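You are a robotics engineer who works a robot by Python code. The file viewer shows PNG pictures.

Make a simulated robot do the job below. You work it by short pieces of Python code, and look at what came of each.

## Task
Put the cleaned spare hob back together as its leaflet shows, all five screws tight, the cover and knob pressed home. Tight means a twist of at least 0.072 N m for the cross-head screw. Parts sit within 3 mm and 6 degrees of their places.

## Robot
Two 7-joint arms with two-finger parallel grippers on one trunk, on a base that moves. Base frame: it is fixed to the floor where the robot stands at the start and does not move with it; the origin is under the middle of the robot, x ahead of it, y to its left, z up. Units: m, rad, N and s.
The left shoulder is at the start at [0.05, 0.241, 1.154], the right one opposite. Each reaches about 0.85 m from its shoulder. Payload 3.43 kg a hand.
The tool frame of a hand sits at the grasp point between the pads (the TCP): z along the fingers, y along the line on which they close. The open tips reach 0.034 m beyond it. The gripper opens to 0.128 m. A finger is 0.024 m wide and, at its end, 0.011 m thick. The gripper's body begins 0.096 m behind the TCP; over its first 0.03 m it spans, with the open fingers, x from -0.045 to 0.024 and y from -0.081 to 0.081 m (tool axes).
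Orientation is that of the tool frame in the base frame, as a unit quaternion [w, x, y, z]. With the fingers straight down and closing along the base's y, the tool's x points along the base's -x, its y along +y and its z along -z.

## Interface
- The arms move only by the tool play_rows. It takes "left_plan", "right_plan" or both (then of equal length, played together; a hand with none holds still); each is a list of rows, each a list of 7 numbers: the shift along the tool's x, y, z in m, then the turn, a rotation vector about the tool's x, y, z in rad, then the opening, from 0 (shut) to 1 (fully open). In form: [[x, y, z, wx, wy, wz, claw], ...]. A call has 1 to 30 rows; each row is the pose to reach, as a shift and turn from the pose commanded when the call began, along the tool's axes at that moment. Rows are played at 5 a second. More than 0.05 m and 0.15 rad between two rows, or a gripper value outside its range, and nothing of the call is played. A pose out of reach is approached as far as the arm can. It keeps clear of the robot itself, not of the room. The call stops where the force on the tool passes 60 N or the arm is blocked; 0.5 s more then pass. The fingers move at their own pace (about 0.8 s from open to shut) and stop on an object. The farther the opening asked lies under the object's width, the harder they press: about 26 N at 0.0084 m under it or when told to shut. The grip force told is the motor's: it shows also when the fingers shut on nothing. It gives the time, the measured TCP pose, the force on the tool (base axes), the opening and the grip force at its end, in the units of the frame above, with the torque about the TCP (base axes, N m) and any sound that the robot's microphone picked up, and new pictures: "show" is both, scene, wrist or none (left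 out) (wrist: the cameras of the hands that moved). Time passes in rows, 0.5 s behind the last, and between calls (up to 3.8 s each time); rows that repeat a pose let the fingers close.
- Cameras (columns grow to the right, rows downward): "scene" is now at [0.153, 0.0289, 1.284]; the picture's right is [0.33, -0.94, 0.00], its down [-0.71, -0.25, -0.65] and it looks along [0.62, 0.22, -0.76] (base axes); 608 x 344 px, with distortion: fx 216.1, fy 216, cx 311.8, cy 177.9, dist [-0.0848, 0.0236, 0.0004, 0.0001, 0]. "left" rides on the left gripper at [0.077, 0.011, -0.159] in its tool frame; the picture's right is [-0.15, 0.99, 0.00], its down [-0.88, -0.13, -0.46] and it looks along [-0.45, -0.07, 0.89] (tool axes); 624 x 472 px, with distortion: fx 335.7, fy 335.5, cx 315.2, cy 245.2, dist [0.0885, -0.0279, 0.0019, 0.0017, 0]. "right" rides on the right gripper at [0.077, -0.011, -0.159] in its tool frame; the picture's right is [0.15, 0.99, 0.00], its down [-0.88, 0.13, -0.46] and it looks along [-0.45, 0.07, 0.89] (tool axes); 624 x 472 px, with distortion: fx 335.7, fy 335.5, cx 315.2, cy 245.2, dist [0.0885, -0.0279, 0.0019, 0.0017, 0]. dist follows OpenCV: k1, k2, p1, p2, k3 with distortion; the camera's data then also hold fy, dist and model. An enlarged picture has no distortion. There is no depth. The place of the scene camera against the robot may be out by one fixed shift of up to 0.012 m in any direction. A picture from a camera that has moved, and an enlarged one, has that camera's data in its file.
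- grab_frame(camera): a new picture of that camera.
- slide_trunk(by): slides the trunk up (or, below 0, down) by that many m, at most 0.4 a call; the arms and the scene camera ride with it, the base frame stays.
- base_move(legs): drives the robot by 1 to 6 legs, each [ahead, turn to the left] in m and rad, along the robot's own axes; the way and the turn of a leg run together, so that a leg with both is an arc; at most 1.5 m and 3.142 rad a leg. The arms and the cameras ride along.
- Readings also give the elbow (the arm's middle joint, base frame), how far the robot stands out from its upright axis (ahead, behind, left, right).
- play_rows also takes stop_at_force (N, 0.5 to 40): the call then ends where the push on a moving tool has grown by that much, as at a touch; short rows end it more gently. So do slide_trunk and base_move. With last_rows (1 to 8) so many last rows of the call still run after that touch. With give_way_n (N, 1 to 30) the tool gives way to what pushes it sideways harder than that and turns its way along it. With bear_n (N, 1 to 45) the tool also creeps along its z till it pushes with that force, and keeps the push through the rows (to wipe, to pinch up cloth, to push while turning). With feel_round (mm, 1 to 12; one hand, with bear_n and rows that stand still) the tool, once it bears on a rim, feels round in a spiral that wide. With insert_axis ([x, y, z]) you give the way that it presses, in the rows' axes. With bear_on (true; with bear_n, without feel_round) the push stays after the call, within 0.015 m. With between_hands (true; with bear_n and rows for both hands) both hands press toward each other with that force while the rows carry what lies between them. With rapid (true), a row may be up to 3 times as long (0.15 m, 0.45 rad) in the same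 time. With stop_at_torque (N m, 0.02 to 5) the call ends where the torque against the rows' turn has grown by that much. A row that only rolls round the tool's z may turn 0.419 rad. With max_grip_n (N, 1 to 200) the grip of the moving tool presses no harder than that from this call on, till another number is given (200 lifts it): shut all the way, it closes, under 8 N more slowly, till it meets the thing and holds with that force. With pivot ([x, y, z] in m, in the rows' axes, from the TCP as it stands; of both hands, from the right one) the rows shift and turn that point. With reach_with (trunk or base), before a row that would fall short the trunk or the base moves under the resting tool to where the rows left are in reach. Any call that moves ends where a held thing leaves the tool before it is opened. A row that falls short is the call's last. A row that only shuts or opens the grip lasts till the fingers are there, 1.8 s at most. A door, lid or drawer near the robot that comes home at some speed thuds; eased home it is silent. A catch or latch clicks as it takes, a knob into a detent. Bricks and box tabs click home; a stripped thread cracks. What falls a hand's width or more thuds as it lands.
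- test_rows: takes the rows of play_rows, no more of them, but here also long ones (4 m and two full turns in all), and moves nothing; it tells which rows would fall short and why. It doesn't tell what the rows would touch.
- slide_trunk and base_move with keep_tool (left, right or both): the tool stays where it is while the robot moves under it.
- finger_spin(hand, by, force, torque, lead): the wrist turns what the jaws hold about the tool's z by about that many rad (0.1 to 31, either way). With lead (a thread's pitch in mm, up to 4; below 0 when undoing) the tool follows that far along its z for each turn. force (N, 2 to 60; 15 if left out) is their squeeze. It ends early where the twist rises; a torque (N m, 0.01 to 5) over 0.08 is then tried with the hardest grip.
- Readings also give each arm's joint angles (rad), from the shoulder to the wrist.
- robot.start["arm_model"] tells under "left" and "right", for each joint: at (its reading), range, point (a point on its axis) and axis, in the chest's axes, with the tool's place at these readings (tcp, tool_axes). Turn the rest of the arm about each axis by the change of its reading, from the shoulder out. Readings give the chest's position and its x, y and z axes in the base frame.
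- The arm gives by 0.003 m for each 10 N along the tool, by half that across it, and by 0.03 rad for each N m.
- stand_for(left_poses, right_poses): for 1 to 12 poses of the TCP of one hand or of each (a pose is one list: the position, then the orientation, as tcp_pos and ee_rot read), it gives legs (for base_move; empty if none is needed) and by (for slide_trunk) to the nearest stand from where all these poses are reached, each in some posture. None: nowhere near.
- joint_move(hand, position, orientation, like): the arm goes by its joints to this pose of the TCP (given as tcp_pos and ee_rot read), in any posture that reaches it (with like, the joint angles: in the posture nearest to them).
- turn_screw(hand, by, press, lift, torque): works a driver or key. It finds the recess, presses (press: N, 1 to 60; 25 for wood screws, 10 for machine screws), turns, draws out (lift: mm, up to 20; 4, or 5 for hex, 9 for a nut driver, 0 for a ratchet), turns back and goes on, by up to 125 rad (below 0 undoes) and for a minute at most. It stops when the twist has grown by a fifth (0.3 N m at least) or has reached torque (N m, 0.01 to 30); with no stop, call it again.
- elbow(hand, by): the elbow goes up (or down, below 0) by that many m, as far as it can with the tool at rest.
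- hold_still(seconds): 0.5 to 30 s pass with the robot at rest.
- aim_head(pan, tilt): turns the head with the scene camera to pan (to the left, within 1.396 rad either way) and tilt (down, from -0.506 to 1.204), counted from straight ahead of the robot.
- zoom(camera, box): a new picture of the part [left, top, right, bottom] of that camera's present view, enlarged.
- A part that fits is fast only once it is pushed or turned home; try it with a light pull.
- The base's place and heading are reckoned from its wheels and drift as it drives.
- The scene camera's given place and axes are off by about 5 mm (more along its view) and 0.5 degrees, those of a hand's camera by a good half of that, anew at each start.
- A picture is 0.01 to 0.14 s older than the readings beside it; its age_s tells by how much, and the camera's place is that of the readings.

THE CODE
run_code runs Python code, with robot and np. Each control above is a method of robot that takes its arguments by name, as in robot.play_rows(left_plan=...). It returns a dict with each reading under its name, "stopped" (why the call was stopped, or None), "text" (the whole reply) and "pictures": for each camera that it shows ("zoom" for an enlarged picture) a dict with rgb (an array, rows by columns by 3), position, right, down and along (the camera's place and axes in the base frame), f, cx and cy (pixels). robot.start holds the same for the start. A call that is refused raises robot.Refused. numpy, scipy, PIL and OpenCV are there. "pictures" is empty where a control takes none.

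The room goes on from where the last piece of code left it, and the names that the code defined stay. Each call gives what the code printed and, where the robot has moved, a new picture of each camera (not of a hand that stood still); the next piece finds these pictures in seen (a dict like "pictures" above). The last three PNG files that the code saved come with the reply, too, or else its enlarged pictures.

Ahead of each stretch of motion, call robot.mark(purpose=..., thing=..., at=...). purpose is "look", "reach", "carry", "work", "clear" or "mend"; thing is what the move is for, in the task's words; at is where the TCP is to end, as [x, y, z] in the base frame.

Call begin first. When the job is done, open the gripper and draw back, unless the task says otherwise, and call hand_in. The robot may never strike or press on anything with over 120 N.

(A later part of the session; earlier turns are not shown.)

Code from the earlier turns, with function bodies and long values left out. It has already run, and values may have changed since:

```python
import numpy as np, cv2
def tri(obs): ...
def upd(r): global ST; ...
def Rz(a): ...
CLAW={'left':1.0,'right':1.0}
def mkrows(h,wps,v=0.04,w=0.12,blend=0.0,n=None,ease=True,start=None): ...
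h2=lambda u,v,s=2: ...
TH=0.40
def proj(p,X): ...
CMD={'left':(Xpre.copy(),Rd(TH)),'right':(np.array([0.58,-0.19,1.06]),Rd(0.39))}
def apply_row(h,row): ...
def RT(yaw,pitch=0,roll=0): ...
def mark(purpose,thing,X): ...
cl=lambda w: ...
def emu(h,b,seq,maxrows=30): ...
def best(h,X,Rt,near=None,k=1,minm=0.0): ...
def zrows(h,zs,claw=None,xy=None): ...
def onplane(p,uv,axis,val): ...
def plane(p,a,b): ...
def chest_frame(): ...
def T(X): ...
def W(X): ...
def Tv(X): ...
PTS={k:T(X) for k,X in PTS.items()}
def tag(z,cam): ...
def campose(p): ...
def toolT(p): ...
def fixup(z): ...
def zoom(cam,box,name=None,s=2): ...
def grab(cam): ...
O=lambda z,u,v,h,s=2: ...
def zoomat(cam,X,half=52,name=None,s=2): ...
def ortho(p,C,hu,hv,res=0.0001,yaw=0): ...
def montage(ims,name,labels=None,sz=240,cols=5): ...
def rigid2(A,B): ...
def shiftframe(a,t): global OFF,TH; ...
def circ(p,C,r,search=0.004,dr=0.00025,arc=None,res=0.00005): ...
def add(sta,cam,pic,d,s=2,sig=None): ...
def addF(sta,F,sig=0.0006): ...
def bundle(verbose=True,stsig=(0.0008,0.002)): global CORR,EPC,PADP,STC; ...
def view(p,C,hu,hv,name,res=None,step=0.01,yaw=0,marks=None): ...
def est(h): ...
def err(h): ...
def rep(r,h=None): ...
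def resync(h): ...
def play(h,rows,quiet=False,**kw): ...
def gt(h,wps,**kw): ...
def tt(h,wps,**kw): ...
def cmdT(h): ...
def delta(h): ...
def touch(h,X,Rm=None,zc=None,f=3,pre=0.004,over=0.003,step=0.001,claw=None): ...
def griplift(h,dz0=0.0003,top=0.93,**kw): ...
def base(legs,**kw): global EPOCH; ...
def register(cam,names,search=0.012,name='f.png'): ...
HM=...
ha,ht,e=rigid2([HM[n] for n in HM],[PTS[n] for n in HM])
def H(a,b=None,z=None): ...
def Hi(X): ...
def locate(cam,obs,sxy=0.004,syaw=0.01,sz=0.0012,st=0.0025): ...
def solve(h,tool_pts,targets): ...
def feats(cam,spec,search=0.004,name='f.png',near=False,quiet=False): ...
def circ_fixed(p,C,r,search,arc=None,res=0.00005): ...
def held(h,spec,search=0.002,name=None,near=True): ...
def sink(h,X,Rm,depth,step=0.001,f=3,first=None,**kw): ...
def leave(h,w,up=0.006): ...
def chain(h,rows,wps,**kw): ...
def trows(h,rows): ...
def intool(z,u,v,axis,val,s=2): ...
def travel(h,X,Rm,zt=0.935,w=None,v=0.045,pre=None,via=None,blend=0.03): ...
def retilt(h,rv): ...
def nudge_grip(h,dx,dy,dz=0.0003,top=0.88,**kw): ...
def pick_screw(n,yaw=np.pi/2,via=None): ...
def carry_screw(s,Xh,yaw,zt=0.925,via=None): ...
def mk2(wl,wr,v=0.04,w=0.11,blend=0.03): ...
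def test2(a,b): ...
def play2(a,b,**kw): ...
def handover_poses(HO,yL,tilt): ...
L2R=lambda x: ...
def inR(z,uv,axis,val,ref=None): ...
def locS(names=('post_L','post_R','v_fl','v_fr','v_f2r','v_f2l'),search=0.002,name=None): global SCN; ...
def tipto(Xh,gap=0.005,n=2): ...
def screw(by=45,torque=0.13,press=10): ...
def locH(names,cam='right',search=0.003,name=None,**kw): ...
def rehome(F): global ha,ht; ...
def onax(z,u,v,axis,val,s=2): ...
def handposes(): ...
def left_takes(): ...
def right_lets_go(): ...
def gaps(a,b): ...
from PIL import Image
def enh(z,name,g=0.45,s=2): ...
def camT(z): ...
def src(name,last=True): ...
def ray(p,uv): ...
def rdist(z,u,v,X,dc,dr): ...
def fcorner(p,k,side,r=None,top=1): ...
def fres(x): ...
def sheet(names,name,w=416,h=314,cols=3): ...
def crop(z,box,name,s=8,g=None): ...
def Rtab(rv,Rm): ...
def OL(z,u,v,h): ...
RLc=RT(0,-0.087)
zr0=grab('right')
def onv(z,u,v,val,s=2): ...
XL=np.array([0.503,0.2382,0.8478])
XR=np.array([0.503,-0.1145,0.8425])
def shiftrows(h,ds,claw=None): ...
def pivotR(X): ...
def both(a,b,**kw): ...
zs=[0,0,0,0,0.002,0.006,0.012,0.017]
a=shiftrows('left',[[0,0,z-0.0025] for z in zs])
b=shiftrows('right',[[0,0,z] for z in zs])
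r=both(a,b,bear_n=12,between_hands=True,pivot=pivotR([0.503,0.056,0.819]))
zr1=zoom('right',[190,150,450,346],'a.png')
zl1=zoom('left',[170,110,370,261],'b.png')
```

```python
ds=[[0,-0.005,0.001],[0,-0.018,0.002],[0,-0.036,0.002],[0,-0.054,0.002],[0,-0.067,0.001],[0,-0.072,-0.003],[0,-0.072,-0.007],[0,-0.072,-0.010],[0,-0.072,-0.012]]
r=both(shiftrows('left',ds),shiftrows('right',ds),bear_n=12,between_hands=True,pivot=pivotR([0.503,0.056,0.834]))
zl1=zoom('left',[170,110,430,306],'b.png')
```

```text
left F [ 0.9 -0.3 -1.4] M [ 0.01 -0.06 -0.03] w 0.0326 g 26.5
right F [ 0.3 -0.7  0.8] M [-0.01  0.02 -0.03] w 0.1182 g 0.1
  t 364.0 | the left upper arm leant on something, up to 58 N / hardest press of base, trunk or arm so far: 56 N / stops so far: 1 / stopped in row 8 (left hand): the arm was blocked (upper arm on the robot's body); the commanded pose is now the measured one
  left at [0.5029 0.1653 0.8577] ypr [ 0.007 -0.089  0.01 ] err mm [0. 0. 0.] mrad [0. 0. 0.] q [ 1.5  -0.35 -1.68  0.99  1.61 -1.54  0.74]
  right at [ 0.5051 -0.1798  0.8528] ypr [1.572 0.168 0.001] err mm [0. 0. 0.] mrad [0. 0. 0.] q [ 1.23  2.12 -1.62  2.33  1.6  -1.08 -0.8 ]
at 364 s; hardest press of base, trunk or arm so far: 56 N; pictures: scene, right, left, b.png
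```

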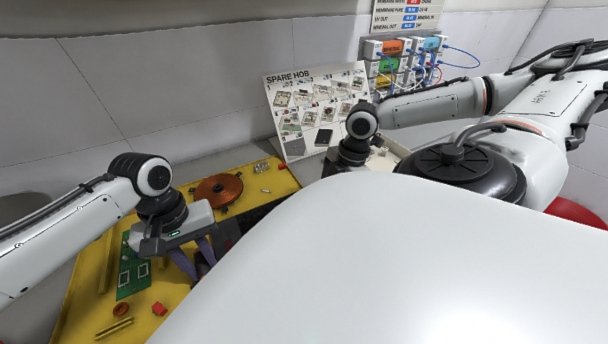

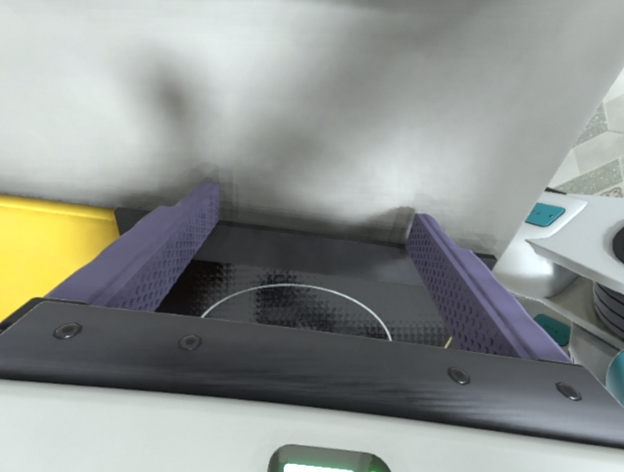

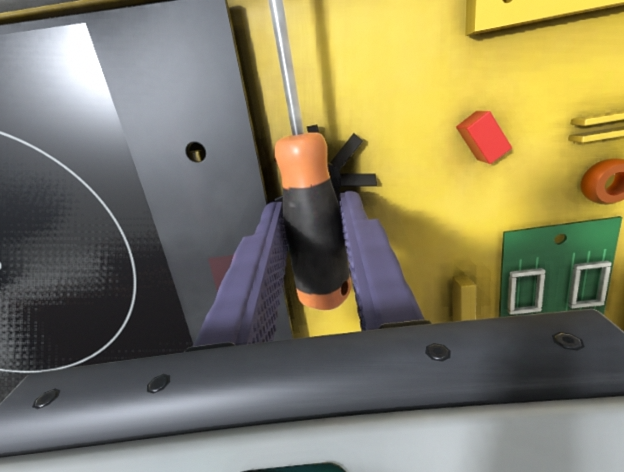

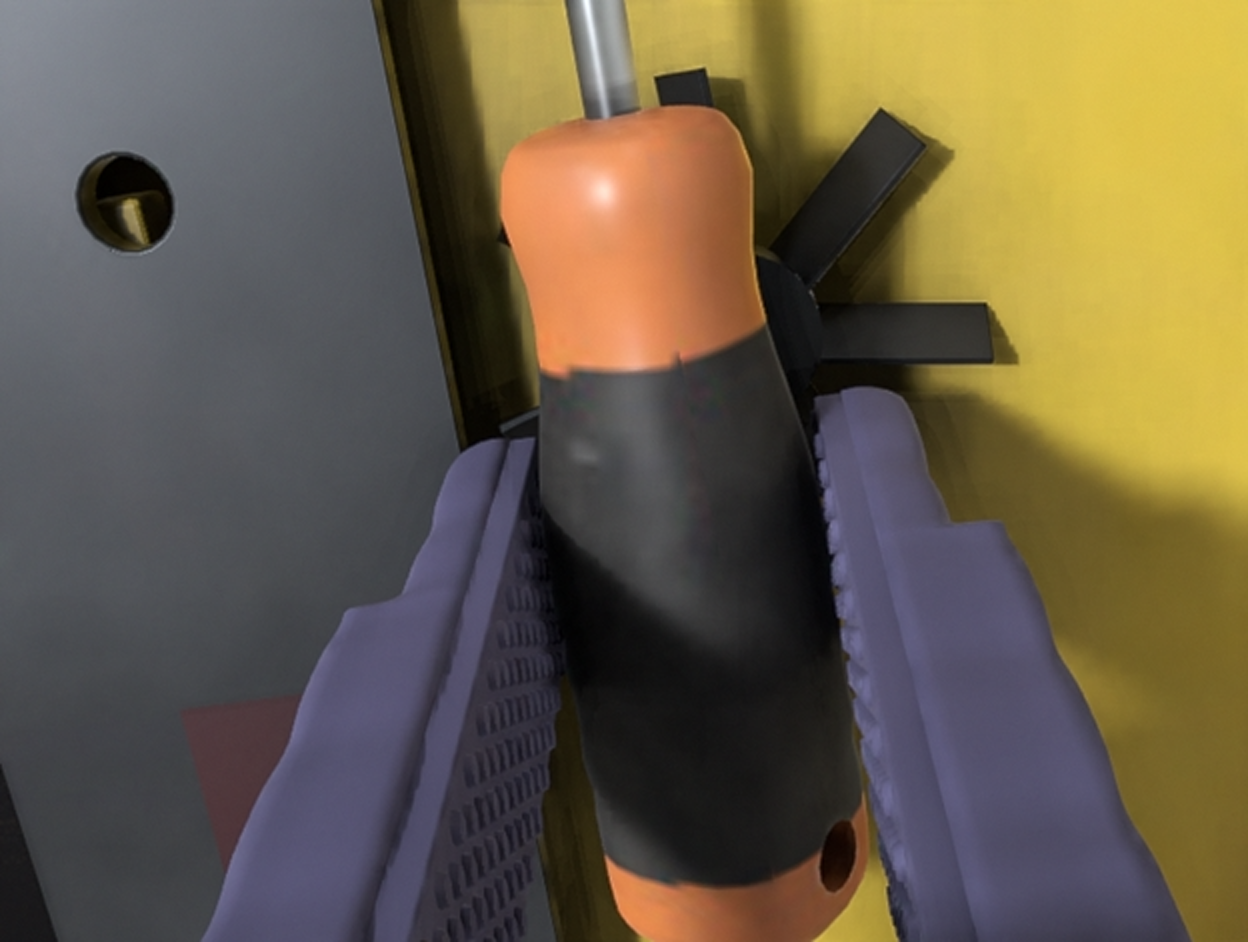

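```python
print([l for l in r['text'].split('\n') if 'sound' in l or 'heard' in l or 'leant' in l])
for h,Rm in (('left',RLc),): pass
cl_=cmdT('left'); cr_=cmdT('right')
Xf=np.array([0.4808,0.174,0.886])
mark('clear','cover',W([0.22,0.44,1.05]))
a,b=mk2([(cl_+[0,0.012,0.02],None),([0.45,0.28,0.94],RT(-0.15,0.1)),([0.22,0.44,1.05],RT(-0.9,0.934))],
        [(cr_+[0,-0.006,0.02],None),(cr_+[0,0.0,0.055],None),([0.483,0.15,0.91],RT(np.pi/2),0.085),(Xf,None)],v=0.04,w=0.11,blend=0.02)
print(gaps(a,b))
if test2(a,b): r=play2(a,b)
zf=zoomat('right',[0.4808,0.174,0.81],half=85,name='a.png')
```

```text
['the left upper arm leant on something, up to 58 N']
[np.float64(0.357), np.float64(0.382), np.float64(0.385), np.float64(0.386), np.float64(0.377), np.float64(0.363), np.float64(0.349), np.float64(0.334), np.float64(0.315), np.float64(0.299), np.float64(0.287), np.float64(0.279), np.float64(0.275), np.float64(0.284), np.float64(0.292)]
15 rows: every row is in reach
left F [-0.7  0.1 -0.9] M [ 0.01 -0.04  0.05] w 0.0326 g 26.0
right F [-0.2  0.1 -0.7] M [-0.01 -0.01  0.03] w 0.0891 g 0.0
  t 367.5 | the left upper arm leant on something, up to 16 N / hardest press of base, trunk or arm so far: 56 N / stops so far: 1
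  left at [0.221  0.4382 1.0495] ypr [-0.902  0.937  0.001] err mm [ 1.  -1.8 -0.5] mrad [-2. -2. -1.] q [ 1.33  1.65 -1.19  2.17  2.48 -1.17 -1.11]
  right at [0.4794 0.1738 0.8868] ypr [ 1.573  0.001 -0.   ] err mm [-1.4 -0.2  0.8] mrad [ 1. -0.  2.] q [ 1.3   0.67 -1.35  2.03  1.4  -1.71  0.35]
at 368 s; hardest press of base, trunk or arm so far: 56 N; pictures: scene, right, left, a.png
```

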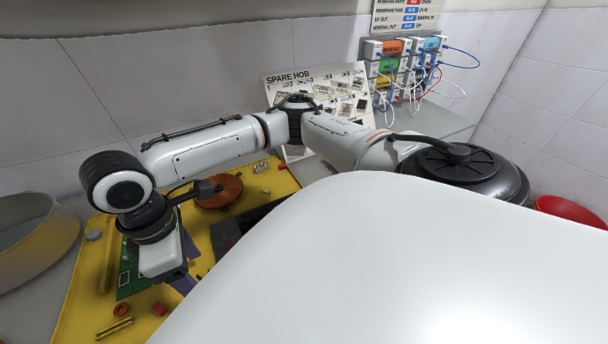

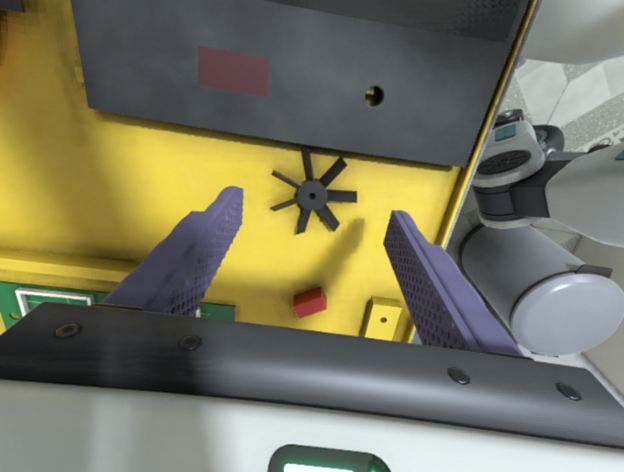

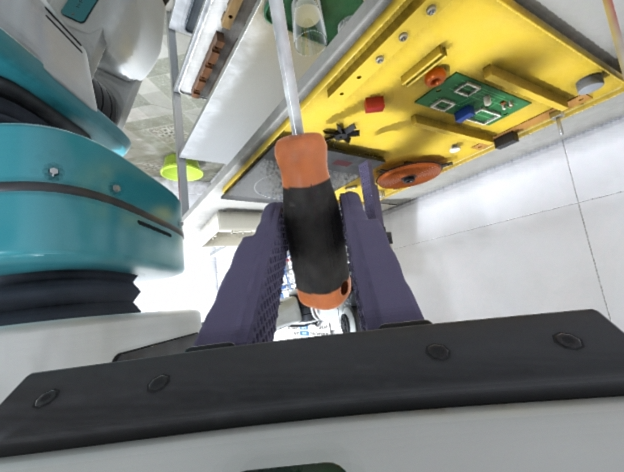

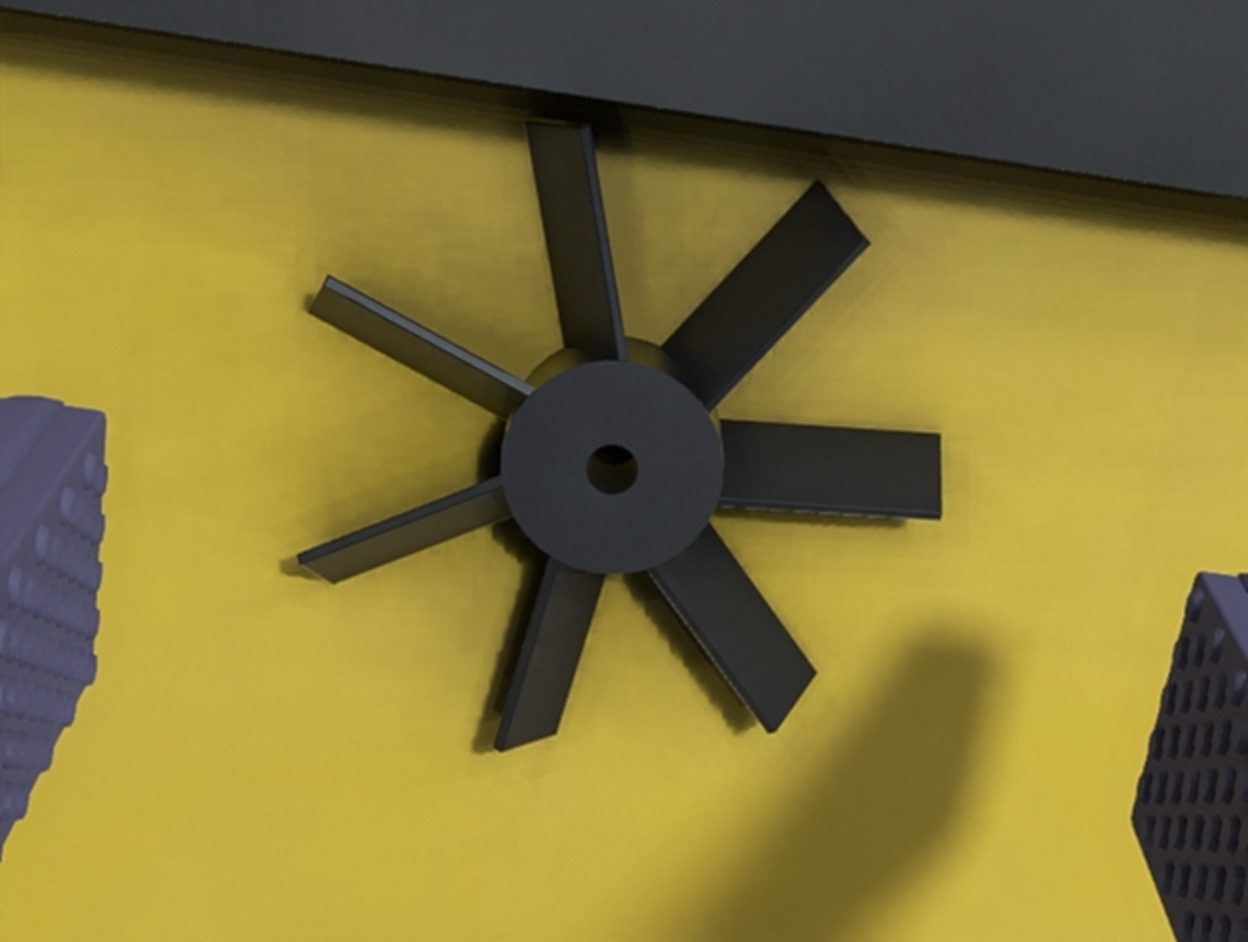

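```python
zl1=zoom('left',[315,112,371,154],'a.png')
sheet(['zR8a','zR8b','zR8c','zR8d','zR8e','zh1','zh2','zh3','z_prev','zScL','zScR','zg'],'b.png')
print({k:np.round(v,4) for k,v in HM.items()}); print(Hi(PTS['gL_top']),Hi(PTS['gR_top']))
```

```text
{'brk_L': array([0.    , 0.046 , 0.8207]), 'brk_R': array([ 0.    , -0.046 ,  0.8207]), 'post_L': array([-0.034 ,  0.0761,  0.8387]), 'post_R': array([-0.034 , -0.0761,  0.8387]), 'post_front': array([-0.166 ,  0.    ,  0.8387]), 'v_fl': array([-0.028 ,  0.014 ,  0.8112]), 'v_fr': array([-0.028 , -0.014 ,  0.8112]), 'v_bl': array([0.028 , 0.014 , 0.8112]), 'v_br': array([ 0.028 , -0.014 ,  0.8112]), 'v_b2r': array([ 0.021 , -0.0245,  0.8112]), 'v_b2l': array([0.021 , 0.0245, 0.8112]), 'v_f2r': array([-0.021 , -0.0245,  0.8112]), 'v_f2l': array([-0.021 ,  0.0245,  0.8112])}
[0.0393 0.0416 0.8434] [ 0.0402 -0.0434  0.8426]
at 368 s; hardest press of base, trunk or arm so far: 56 N; pictures: a.png, b.png
```

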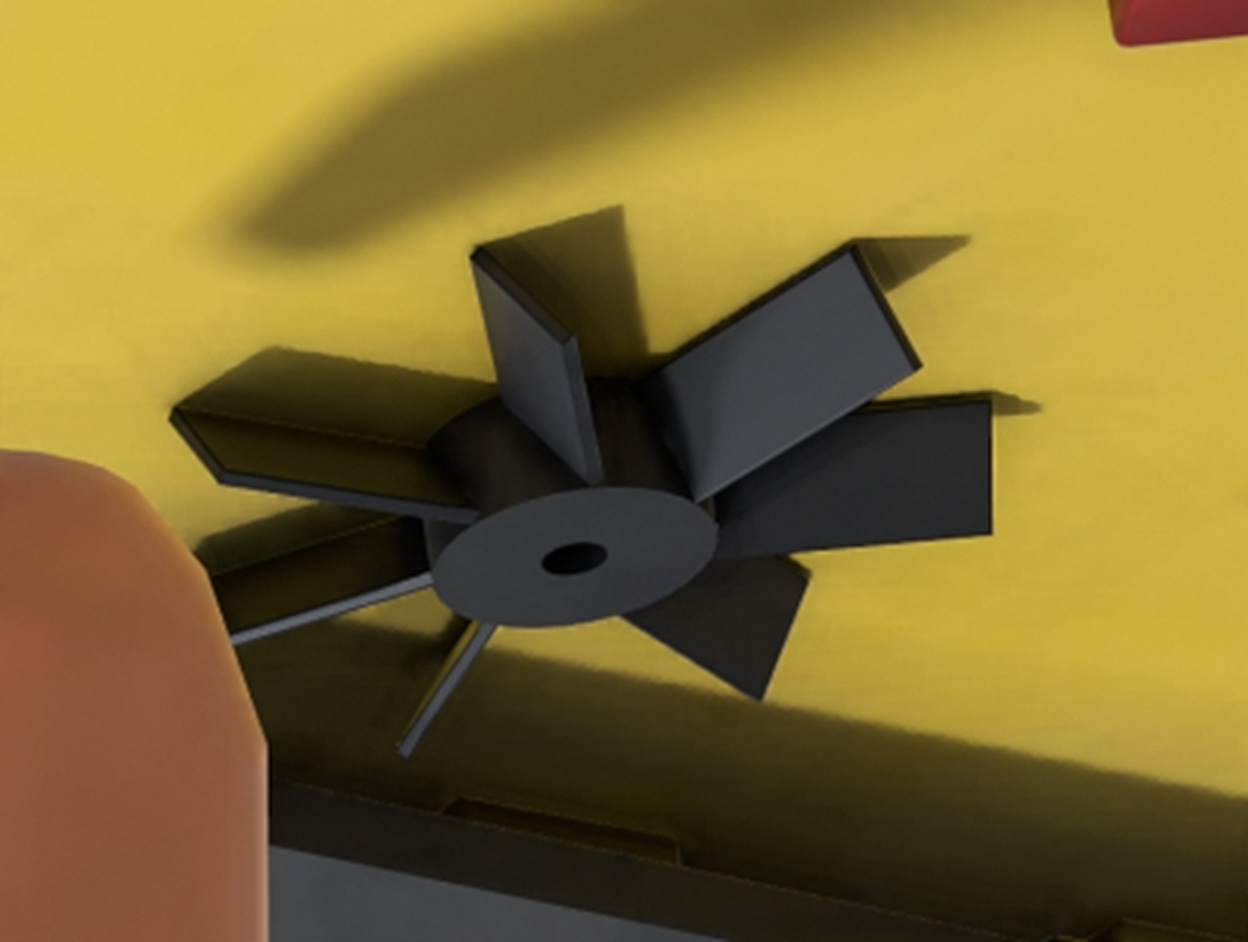

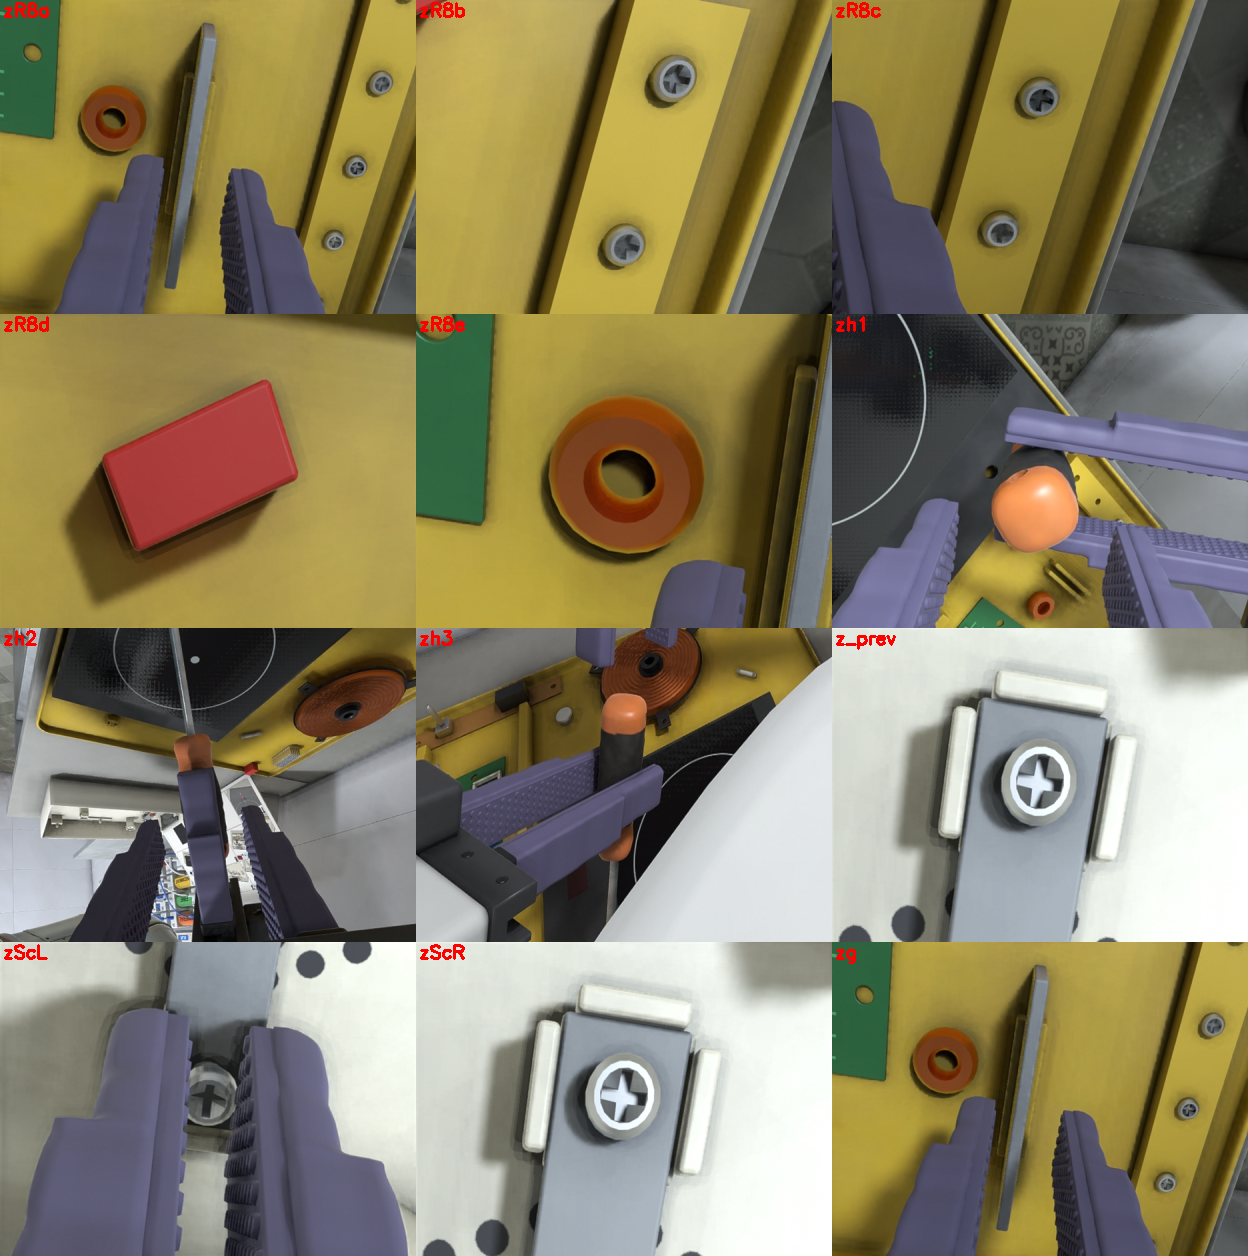

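```python
F=feats('right',{'fanhub':([0.4808,0.174,0.814],0.011),'fanhole':([0.4808,0.174,0.814],0.0026)},search=0.003,name='f.png')
Xf=(F['fanhub'][2]+F['fanhole'][2])/2; dl,dy=delta('right'); print(Xf,dl,dy)
Xg=np.array([Xf[0]-dl[0],Xf[1]-dl[1],0.8420-dl[2]])
mark('reach','fan',W(Xg))
rows=mkrows('right',[(W(Xg+[0,0,0.018]),None,cl(0.078)),(W(Xg),None,None)],v=0.012,blend=0.008,start=CMD['right'])
assert trows('right',rows); r=play('right',rows,stop_at_force=4)
s=held('right',{'hole':([0,0,0.028],0.0026),'hub':([0,0,0.028],0.011)},near=False,name='g.png',search=0.003)
zf=zoom('right',[215,130,415,281],'a.png')
```

```text
fanhub     [0.4822 0.173  0.814 ] d=[ 1.39 -1.05] r=10.98 q=6.2
  fanhole    [0.4822 0.173  0.814 ] d=[ 1.39 -1.04] r=2.56 q=7.6
[0.4822 0.173  0.814 ] [-0.0015 -0.001   0.0009] 0.003068975072139546
5 rows: every row is in reach
right F [ 0.5  0.4 -0.5] M [-0.02 -0.01  0.03] w 0.078 g 0.0
  t 369.8 | hardest press of base, trunk or arm so far: 56 N / stops so far: 1
  right at [0.4825 0.1729 0.8413] ypr [ 1.572  0.002 -0.   ] err mm [-1.2 -1.1  0.2] mrad [ 2. -0.  2.] q [ 1.25  0.68 -1.42  2.    1.32 -1.62  0.32]
{'hole': [-0.05, 0.68, 28.0], 'hub': [-0.04, 0.69, 28.0]}
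at 370 s; hardest press of base, trunk or arm so far: 56 N; pictures: scene, right, f.png, g.png, a.png
```

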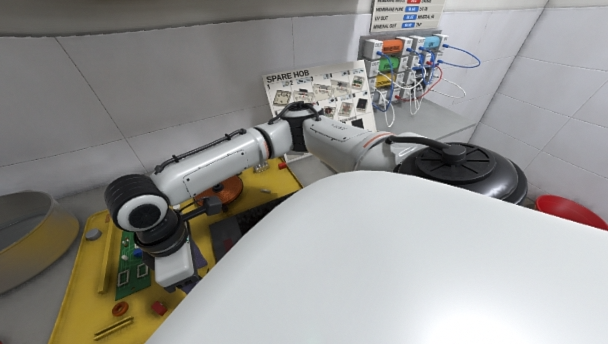

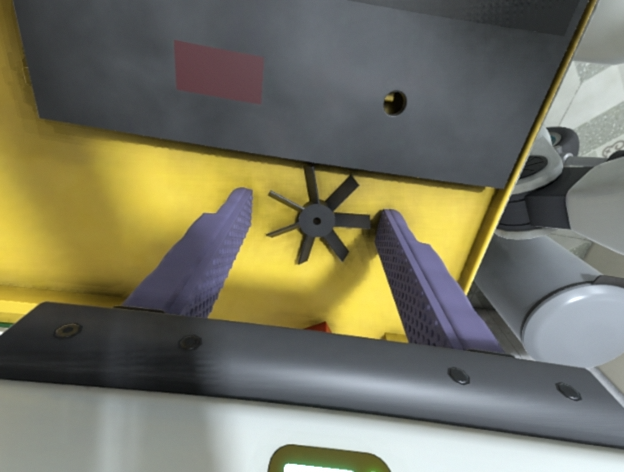

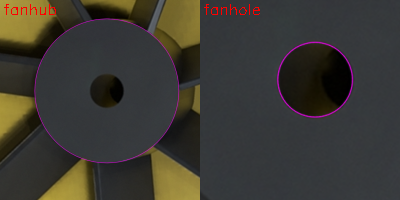

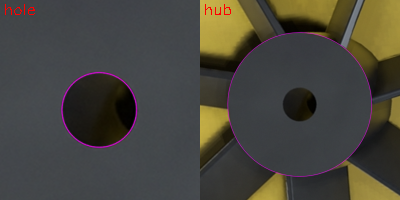

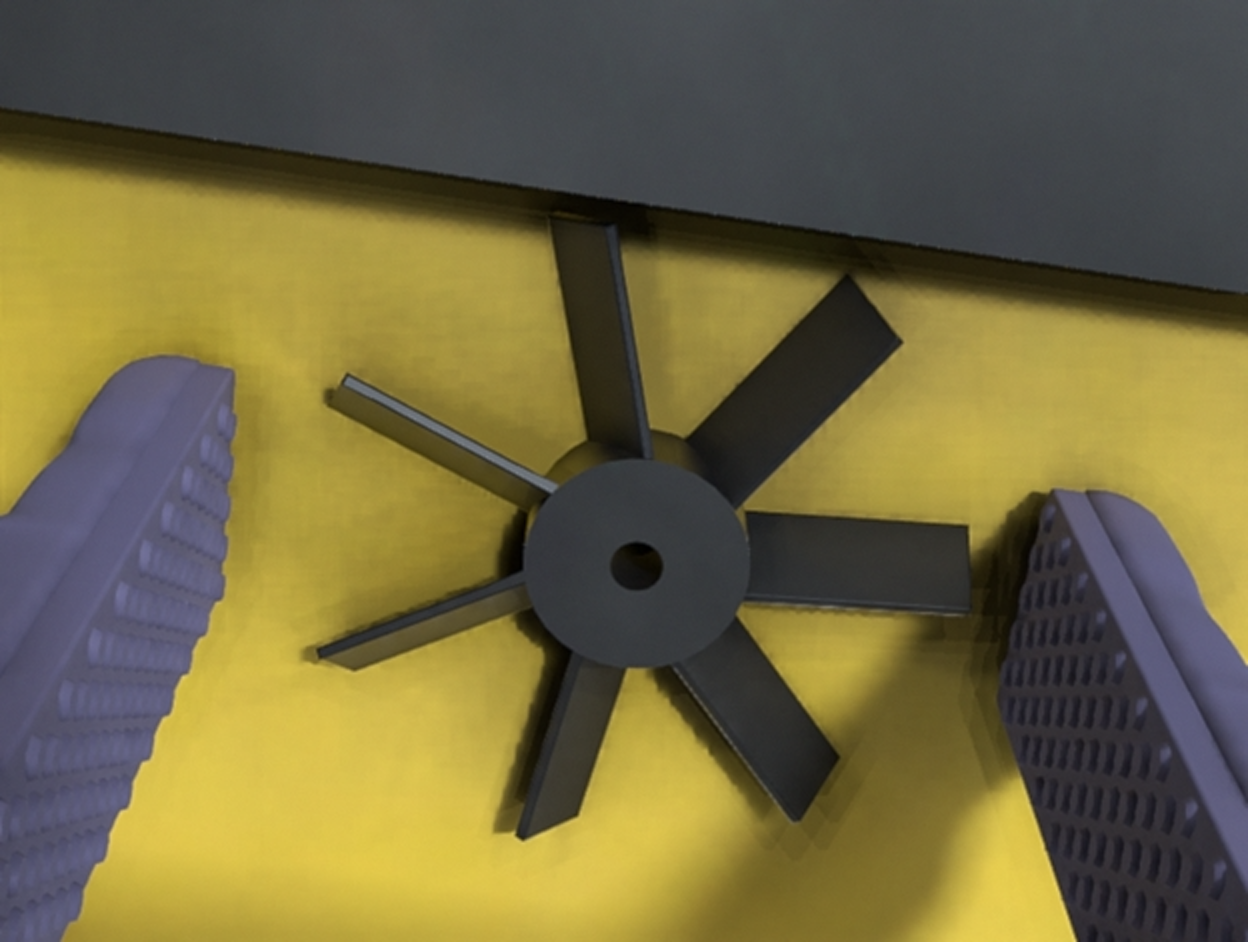

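```python
mark('carry','fan',W(H(0,0,0.861)))
r=nudge_grip('right',0,0.0005,dz=0.0005,top=0.868,max_grip_n=14)
s=held('right',{'hole':([0,0,0.028],0.0026),'hub':([0,0,0.028],0.011)},near=False,name='g.png',search=0.003)
zf=zoom('right',[215,130,415,281],'a.png')
zl1=zoom('left',[315,112,385,165],'b.png')
```

```text
right F [ 0.1 -0.6 -0.1] M [ 0.03 -0.    0.04] w 0.064 g 11.9
  t 372.1 | hardest press of base, trunk or arm so far: 56 N / stops so far: 1
  right at [0.4822 0.173  0.8675] ypr [ 1.572  0.001 -0.002] err mm [-1.  -0.9 -0.5] mrad [ 1. -2.  1.] q [ 1.29  0.68 -1.38  2.01  1.38 -1.67  0.34]
{'hole': [0.68, -0.17, 28.0], 'hub': [0.7, -0.17, 28.0]}
at 372 s; hardest press of base, trunk or arm so far: 56 N; pictures: scene, right, g.png, a.png, b.png
```

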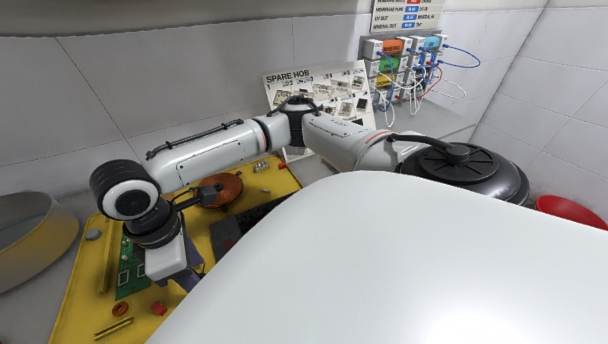

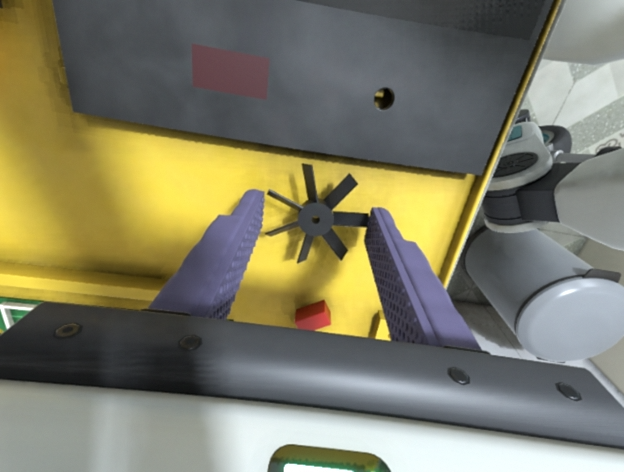

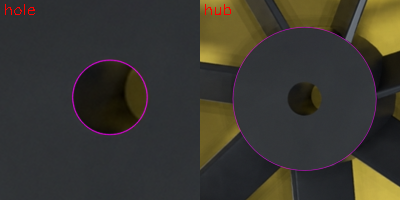

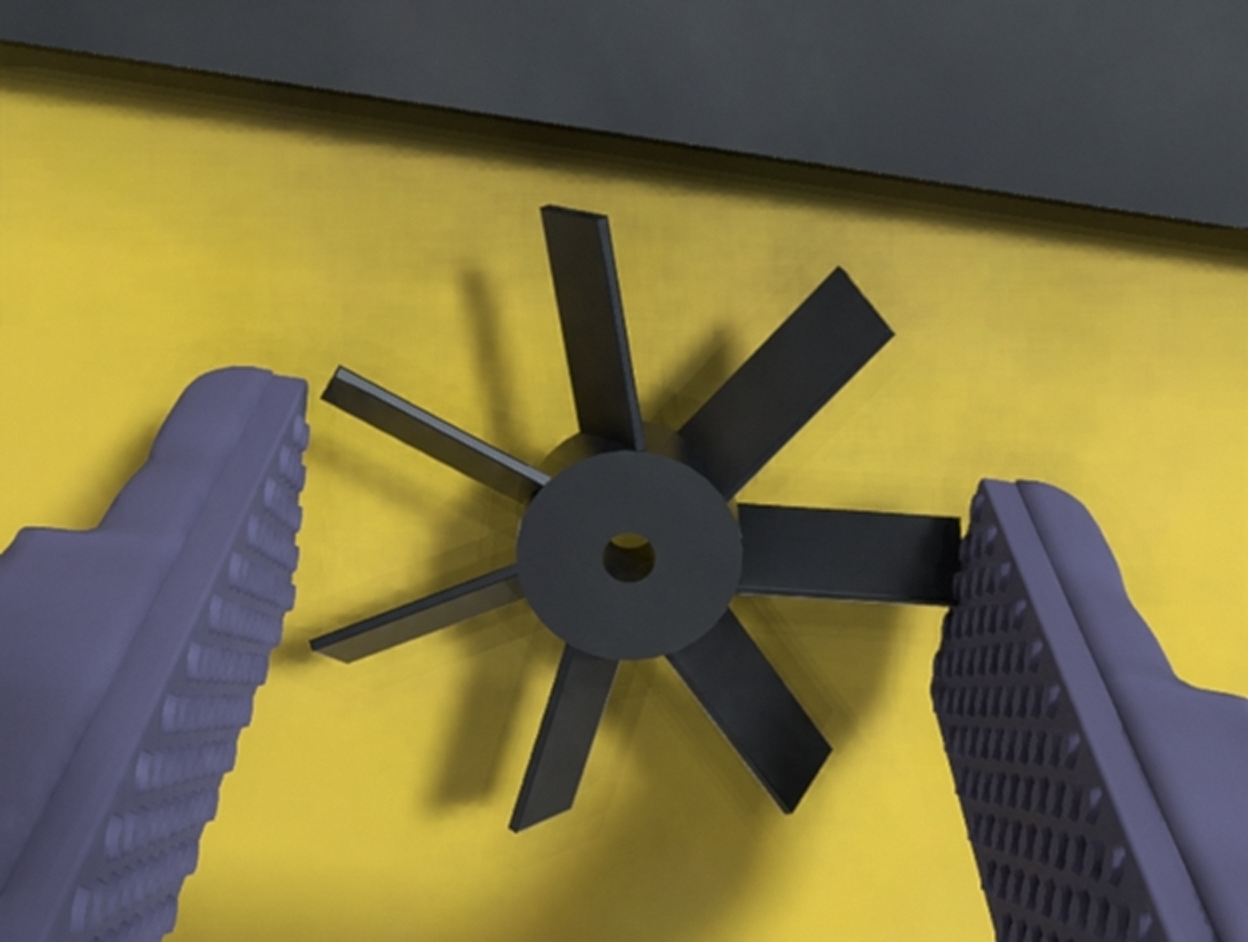

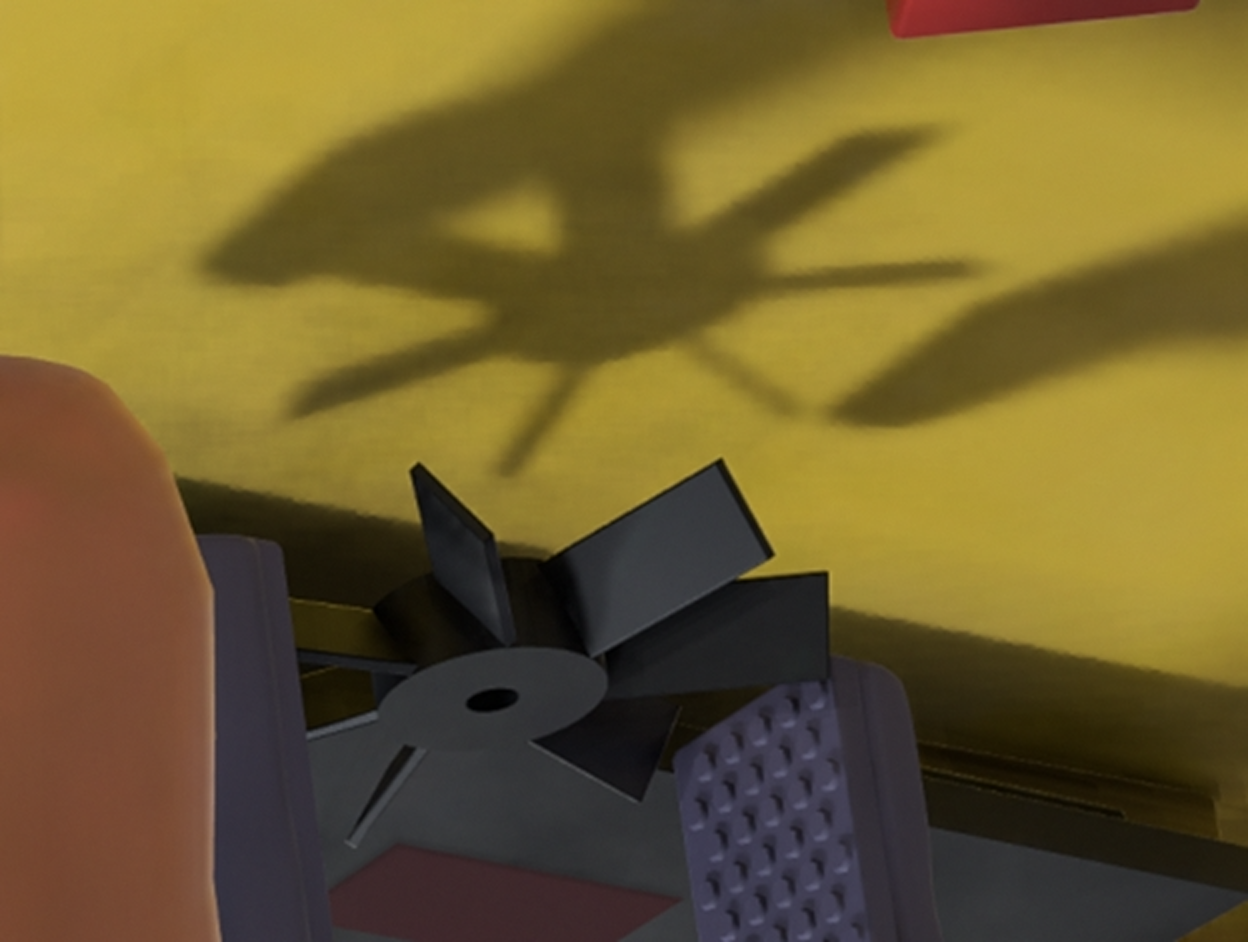

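```python
SF=np.array([0.0007,-0.0002,0.028])
r=travel('right',H(0,0,0.879),RT(ha),zt=0.93)
F=locH(['post_L','post_R','v_fl','v_fr','v_f2r','v_f2l','v_bl','v_br'],name='f.png')
zf=zoom('right',[165,90,465,317],'a.png')
zs1=zoom('scene',[330,115,410,160],'b.png')
```

```text
17 rows: every row is in reach
right F [0.3 0.1 0.1] M [ 0.04 -0.01  0.  ] w 0.064 g 12.4
  t 375.9 | hardest press of base, trunk or arm so far: 56 N / stops so far: 1
  right at [ 0.6725 -0.4069  0.878 ] ypr [ 0.067 -0.    -0.001] err mm [-2.  -0.1 -1. ] mrad [-1.  0.  2.] q [ 1.21  1.86 -1.47  1.28  1.74 -1.37 -0.05]
 post_L [-0.4  0.7]; post_R [-0.6  1. ]; v_fl [-0.4  0.8]; v_fr [-0.5  0.9]; v_f2r [-0.5  0.9]; v_f2l [-0.5  0.8]; v_bl [-0.9 -1.3] DROP; v_br [-0.6  0.8];
  located: shift [ 0.48 -0.9   0.32 -0.21  0.26  1.55] res [ 0.1  0.1  0.1  0.3  0.2 -0.3  0.   0.1 -0.2 -0.3 -0.2  0.1 -0.2  0. ]
at 376 s; hardest press of base, trunk or arm so far: 56 N; pictures: scene, right, f.png, a.png, b.png
```

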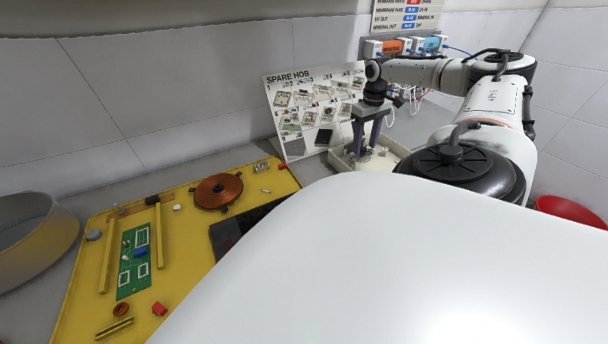

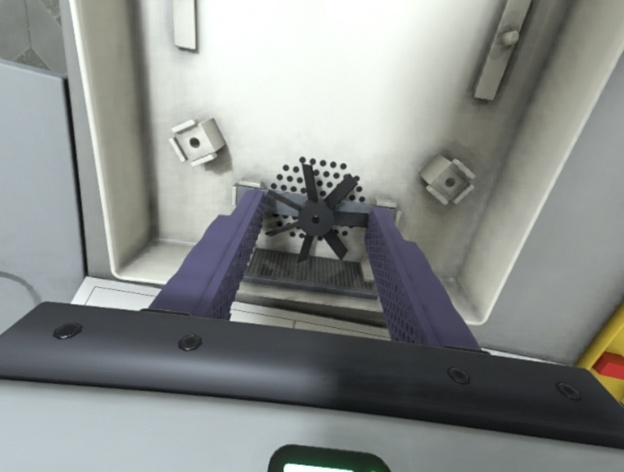

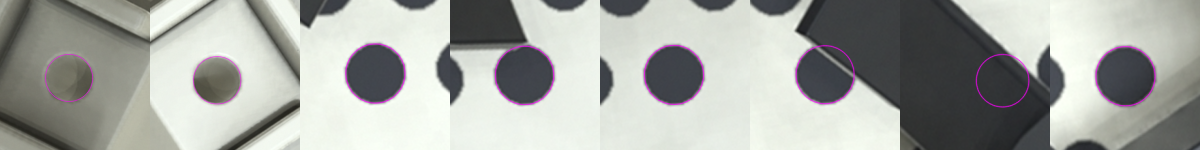

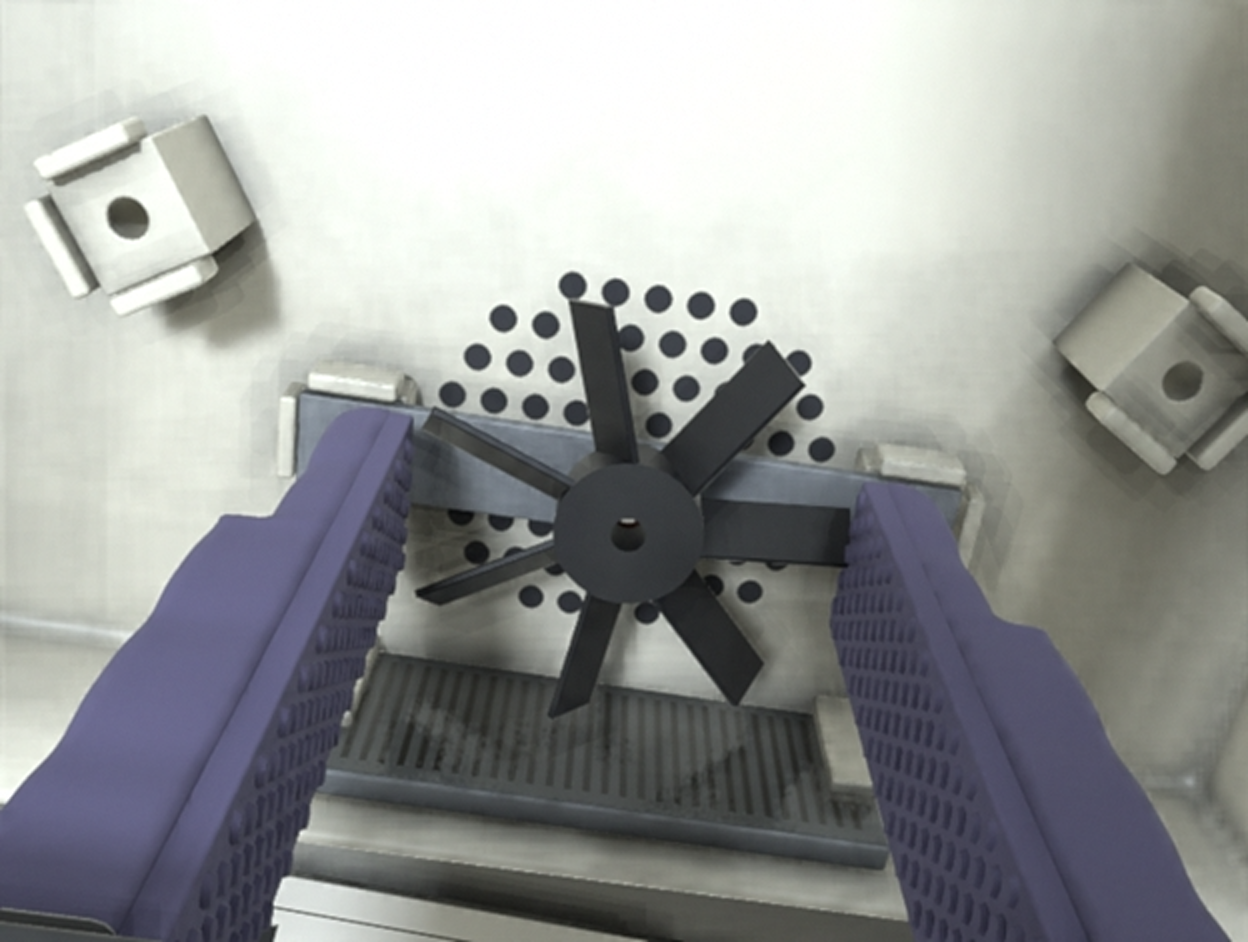

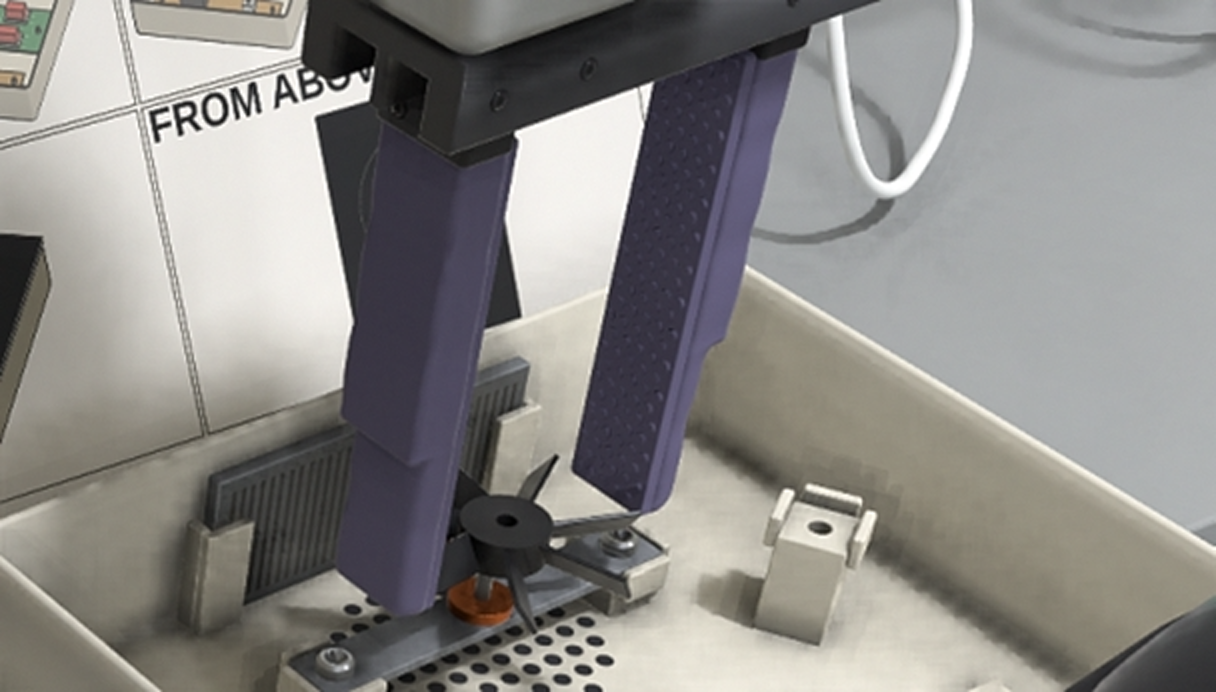

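```python
z=grab('right'); p_,M_=toolT(z); Xh=p_+M_@SF
F2=feats('right',{'hub':(Xh,0.011),'hole':(Xh,0.00256)},search=0.002,name=None)
print('hub in housing',Hi(F2['hub'][2]))
locS(('post_R','v_fl','v_fr','v_f2r','v_f2l'))
zs2=zoomat('scene',H(0,0,0.838),half=11,name='a.png')
Fs=feats('scene',{'hub':(F2['hub'][2],0.011),'disc':(H(0,0,0.826),0.008)},search=0.002,name='f.png')
print(tri([(Fs['hub'][0],Fs['hub'][1]),(F2['hub'][0],F2['hub'][1])]))
for zz in (0.8229,0.826,0.834): print(zz,proj(zs2,H(0,0,zz))*2)
print('bracket edge',Hi(O(zf,300,392,0.8229)),Hi(O(zf,962,490,0.8229)),Hi(O(zf,480,420,0.8229)),Hi(O(zf,800,467,0.8229)),Hi(O(zf,470,511,0.8229)))
```

```text
hub        [ 0.6717 -0.4078  0.851 ] d=[-0.01  0.05] r=10.92 q=7.0
  hole       [ 0.6717 -0.4078  0.851 ] d=[-0.    0.05] r=2.57 q=6.5
hub in housing [-0.0028 -0.0009  0.851 ]
  post_R d=[-0.4 -2.4] q=9;  v_fl d=[-0.1 -2.3] q=11;  v_fr d=[-0.1 -2.3] q=10;  v_f2r d=[-0.2 -2.3] q=10;  v_f2l d=[ 0.3 -2.2] q=10;
  located: shift [ 0.69 -2.56 -0.04 -2.12 -0.13  1.08] res [-0.3  0.   0.  -0.1 -0.  -0.  -0.1 -0.1  0.4  0.1]
  hub        [ 0.6718 -0.4071  0.851 ] d=[0.06 0.78] r=10.93 q=4.3
  disc       [ 0.6762 -0.4086  0.826 ] d=[ 1.72 -1.74] r=8.35 q=3.6
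(array([ 0.6721, -0.4077,  0.8504]), [0.0002, 0.0002])
0.8229 [585.7509 442.5627]
0.826 [589.7429 422.6786]
0.834 [600.146  370.8612]
bracket edge [-0.0075 -0.0544  0.8229] [-0.0076  0.0533  0.8229] [-0.0073 -0.0257  0.8229] [-0.0074  0.0264  0.8229] [ 0.0085 -0.0257  0.8229]
at 376 s; hardest press of base, trunk or arm so far: 56 N; pictures: a.png, f.png
```

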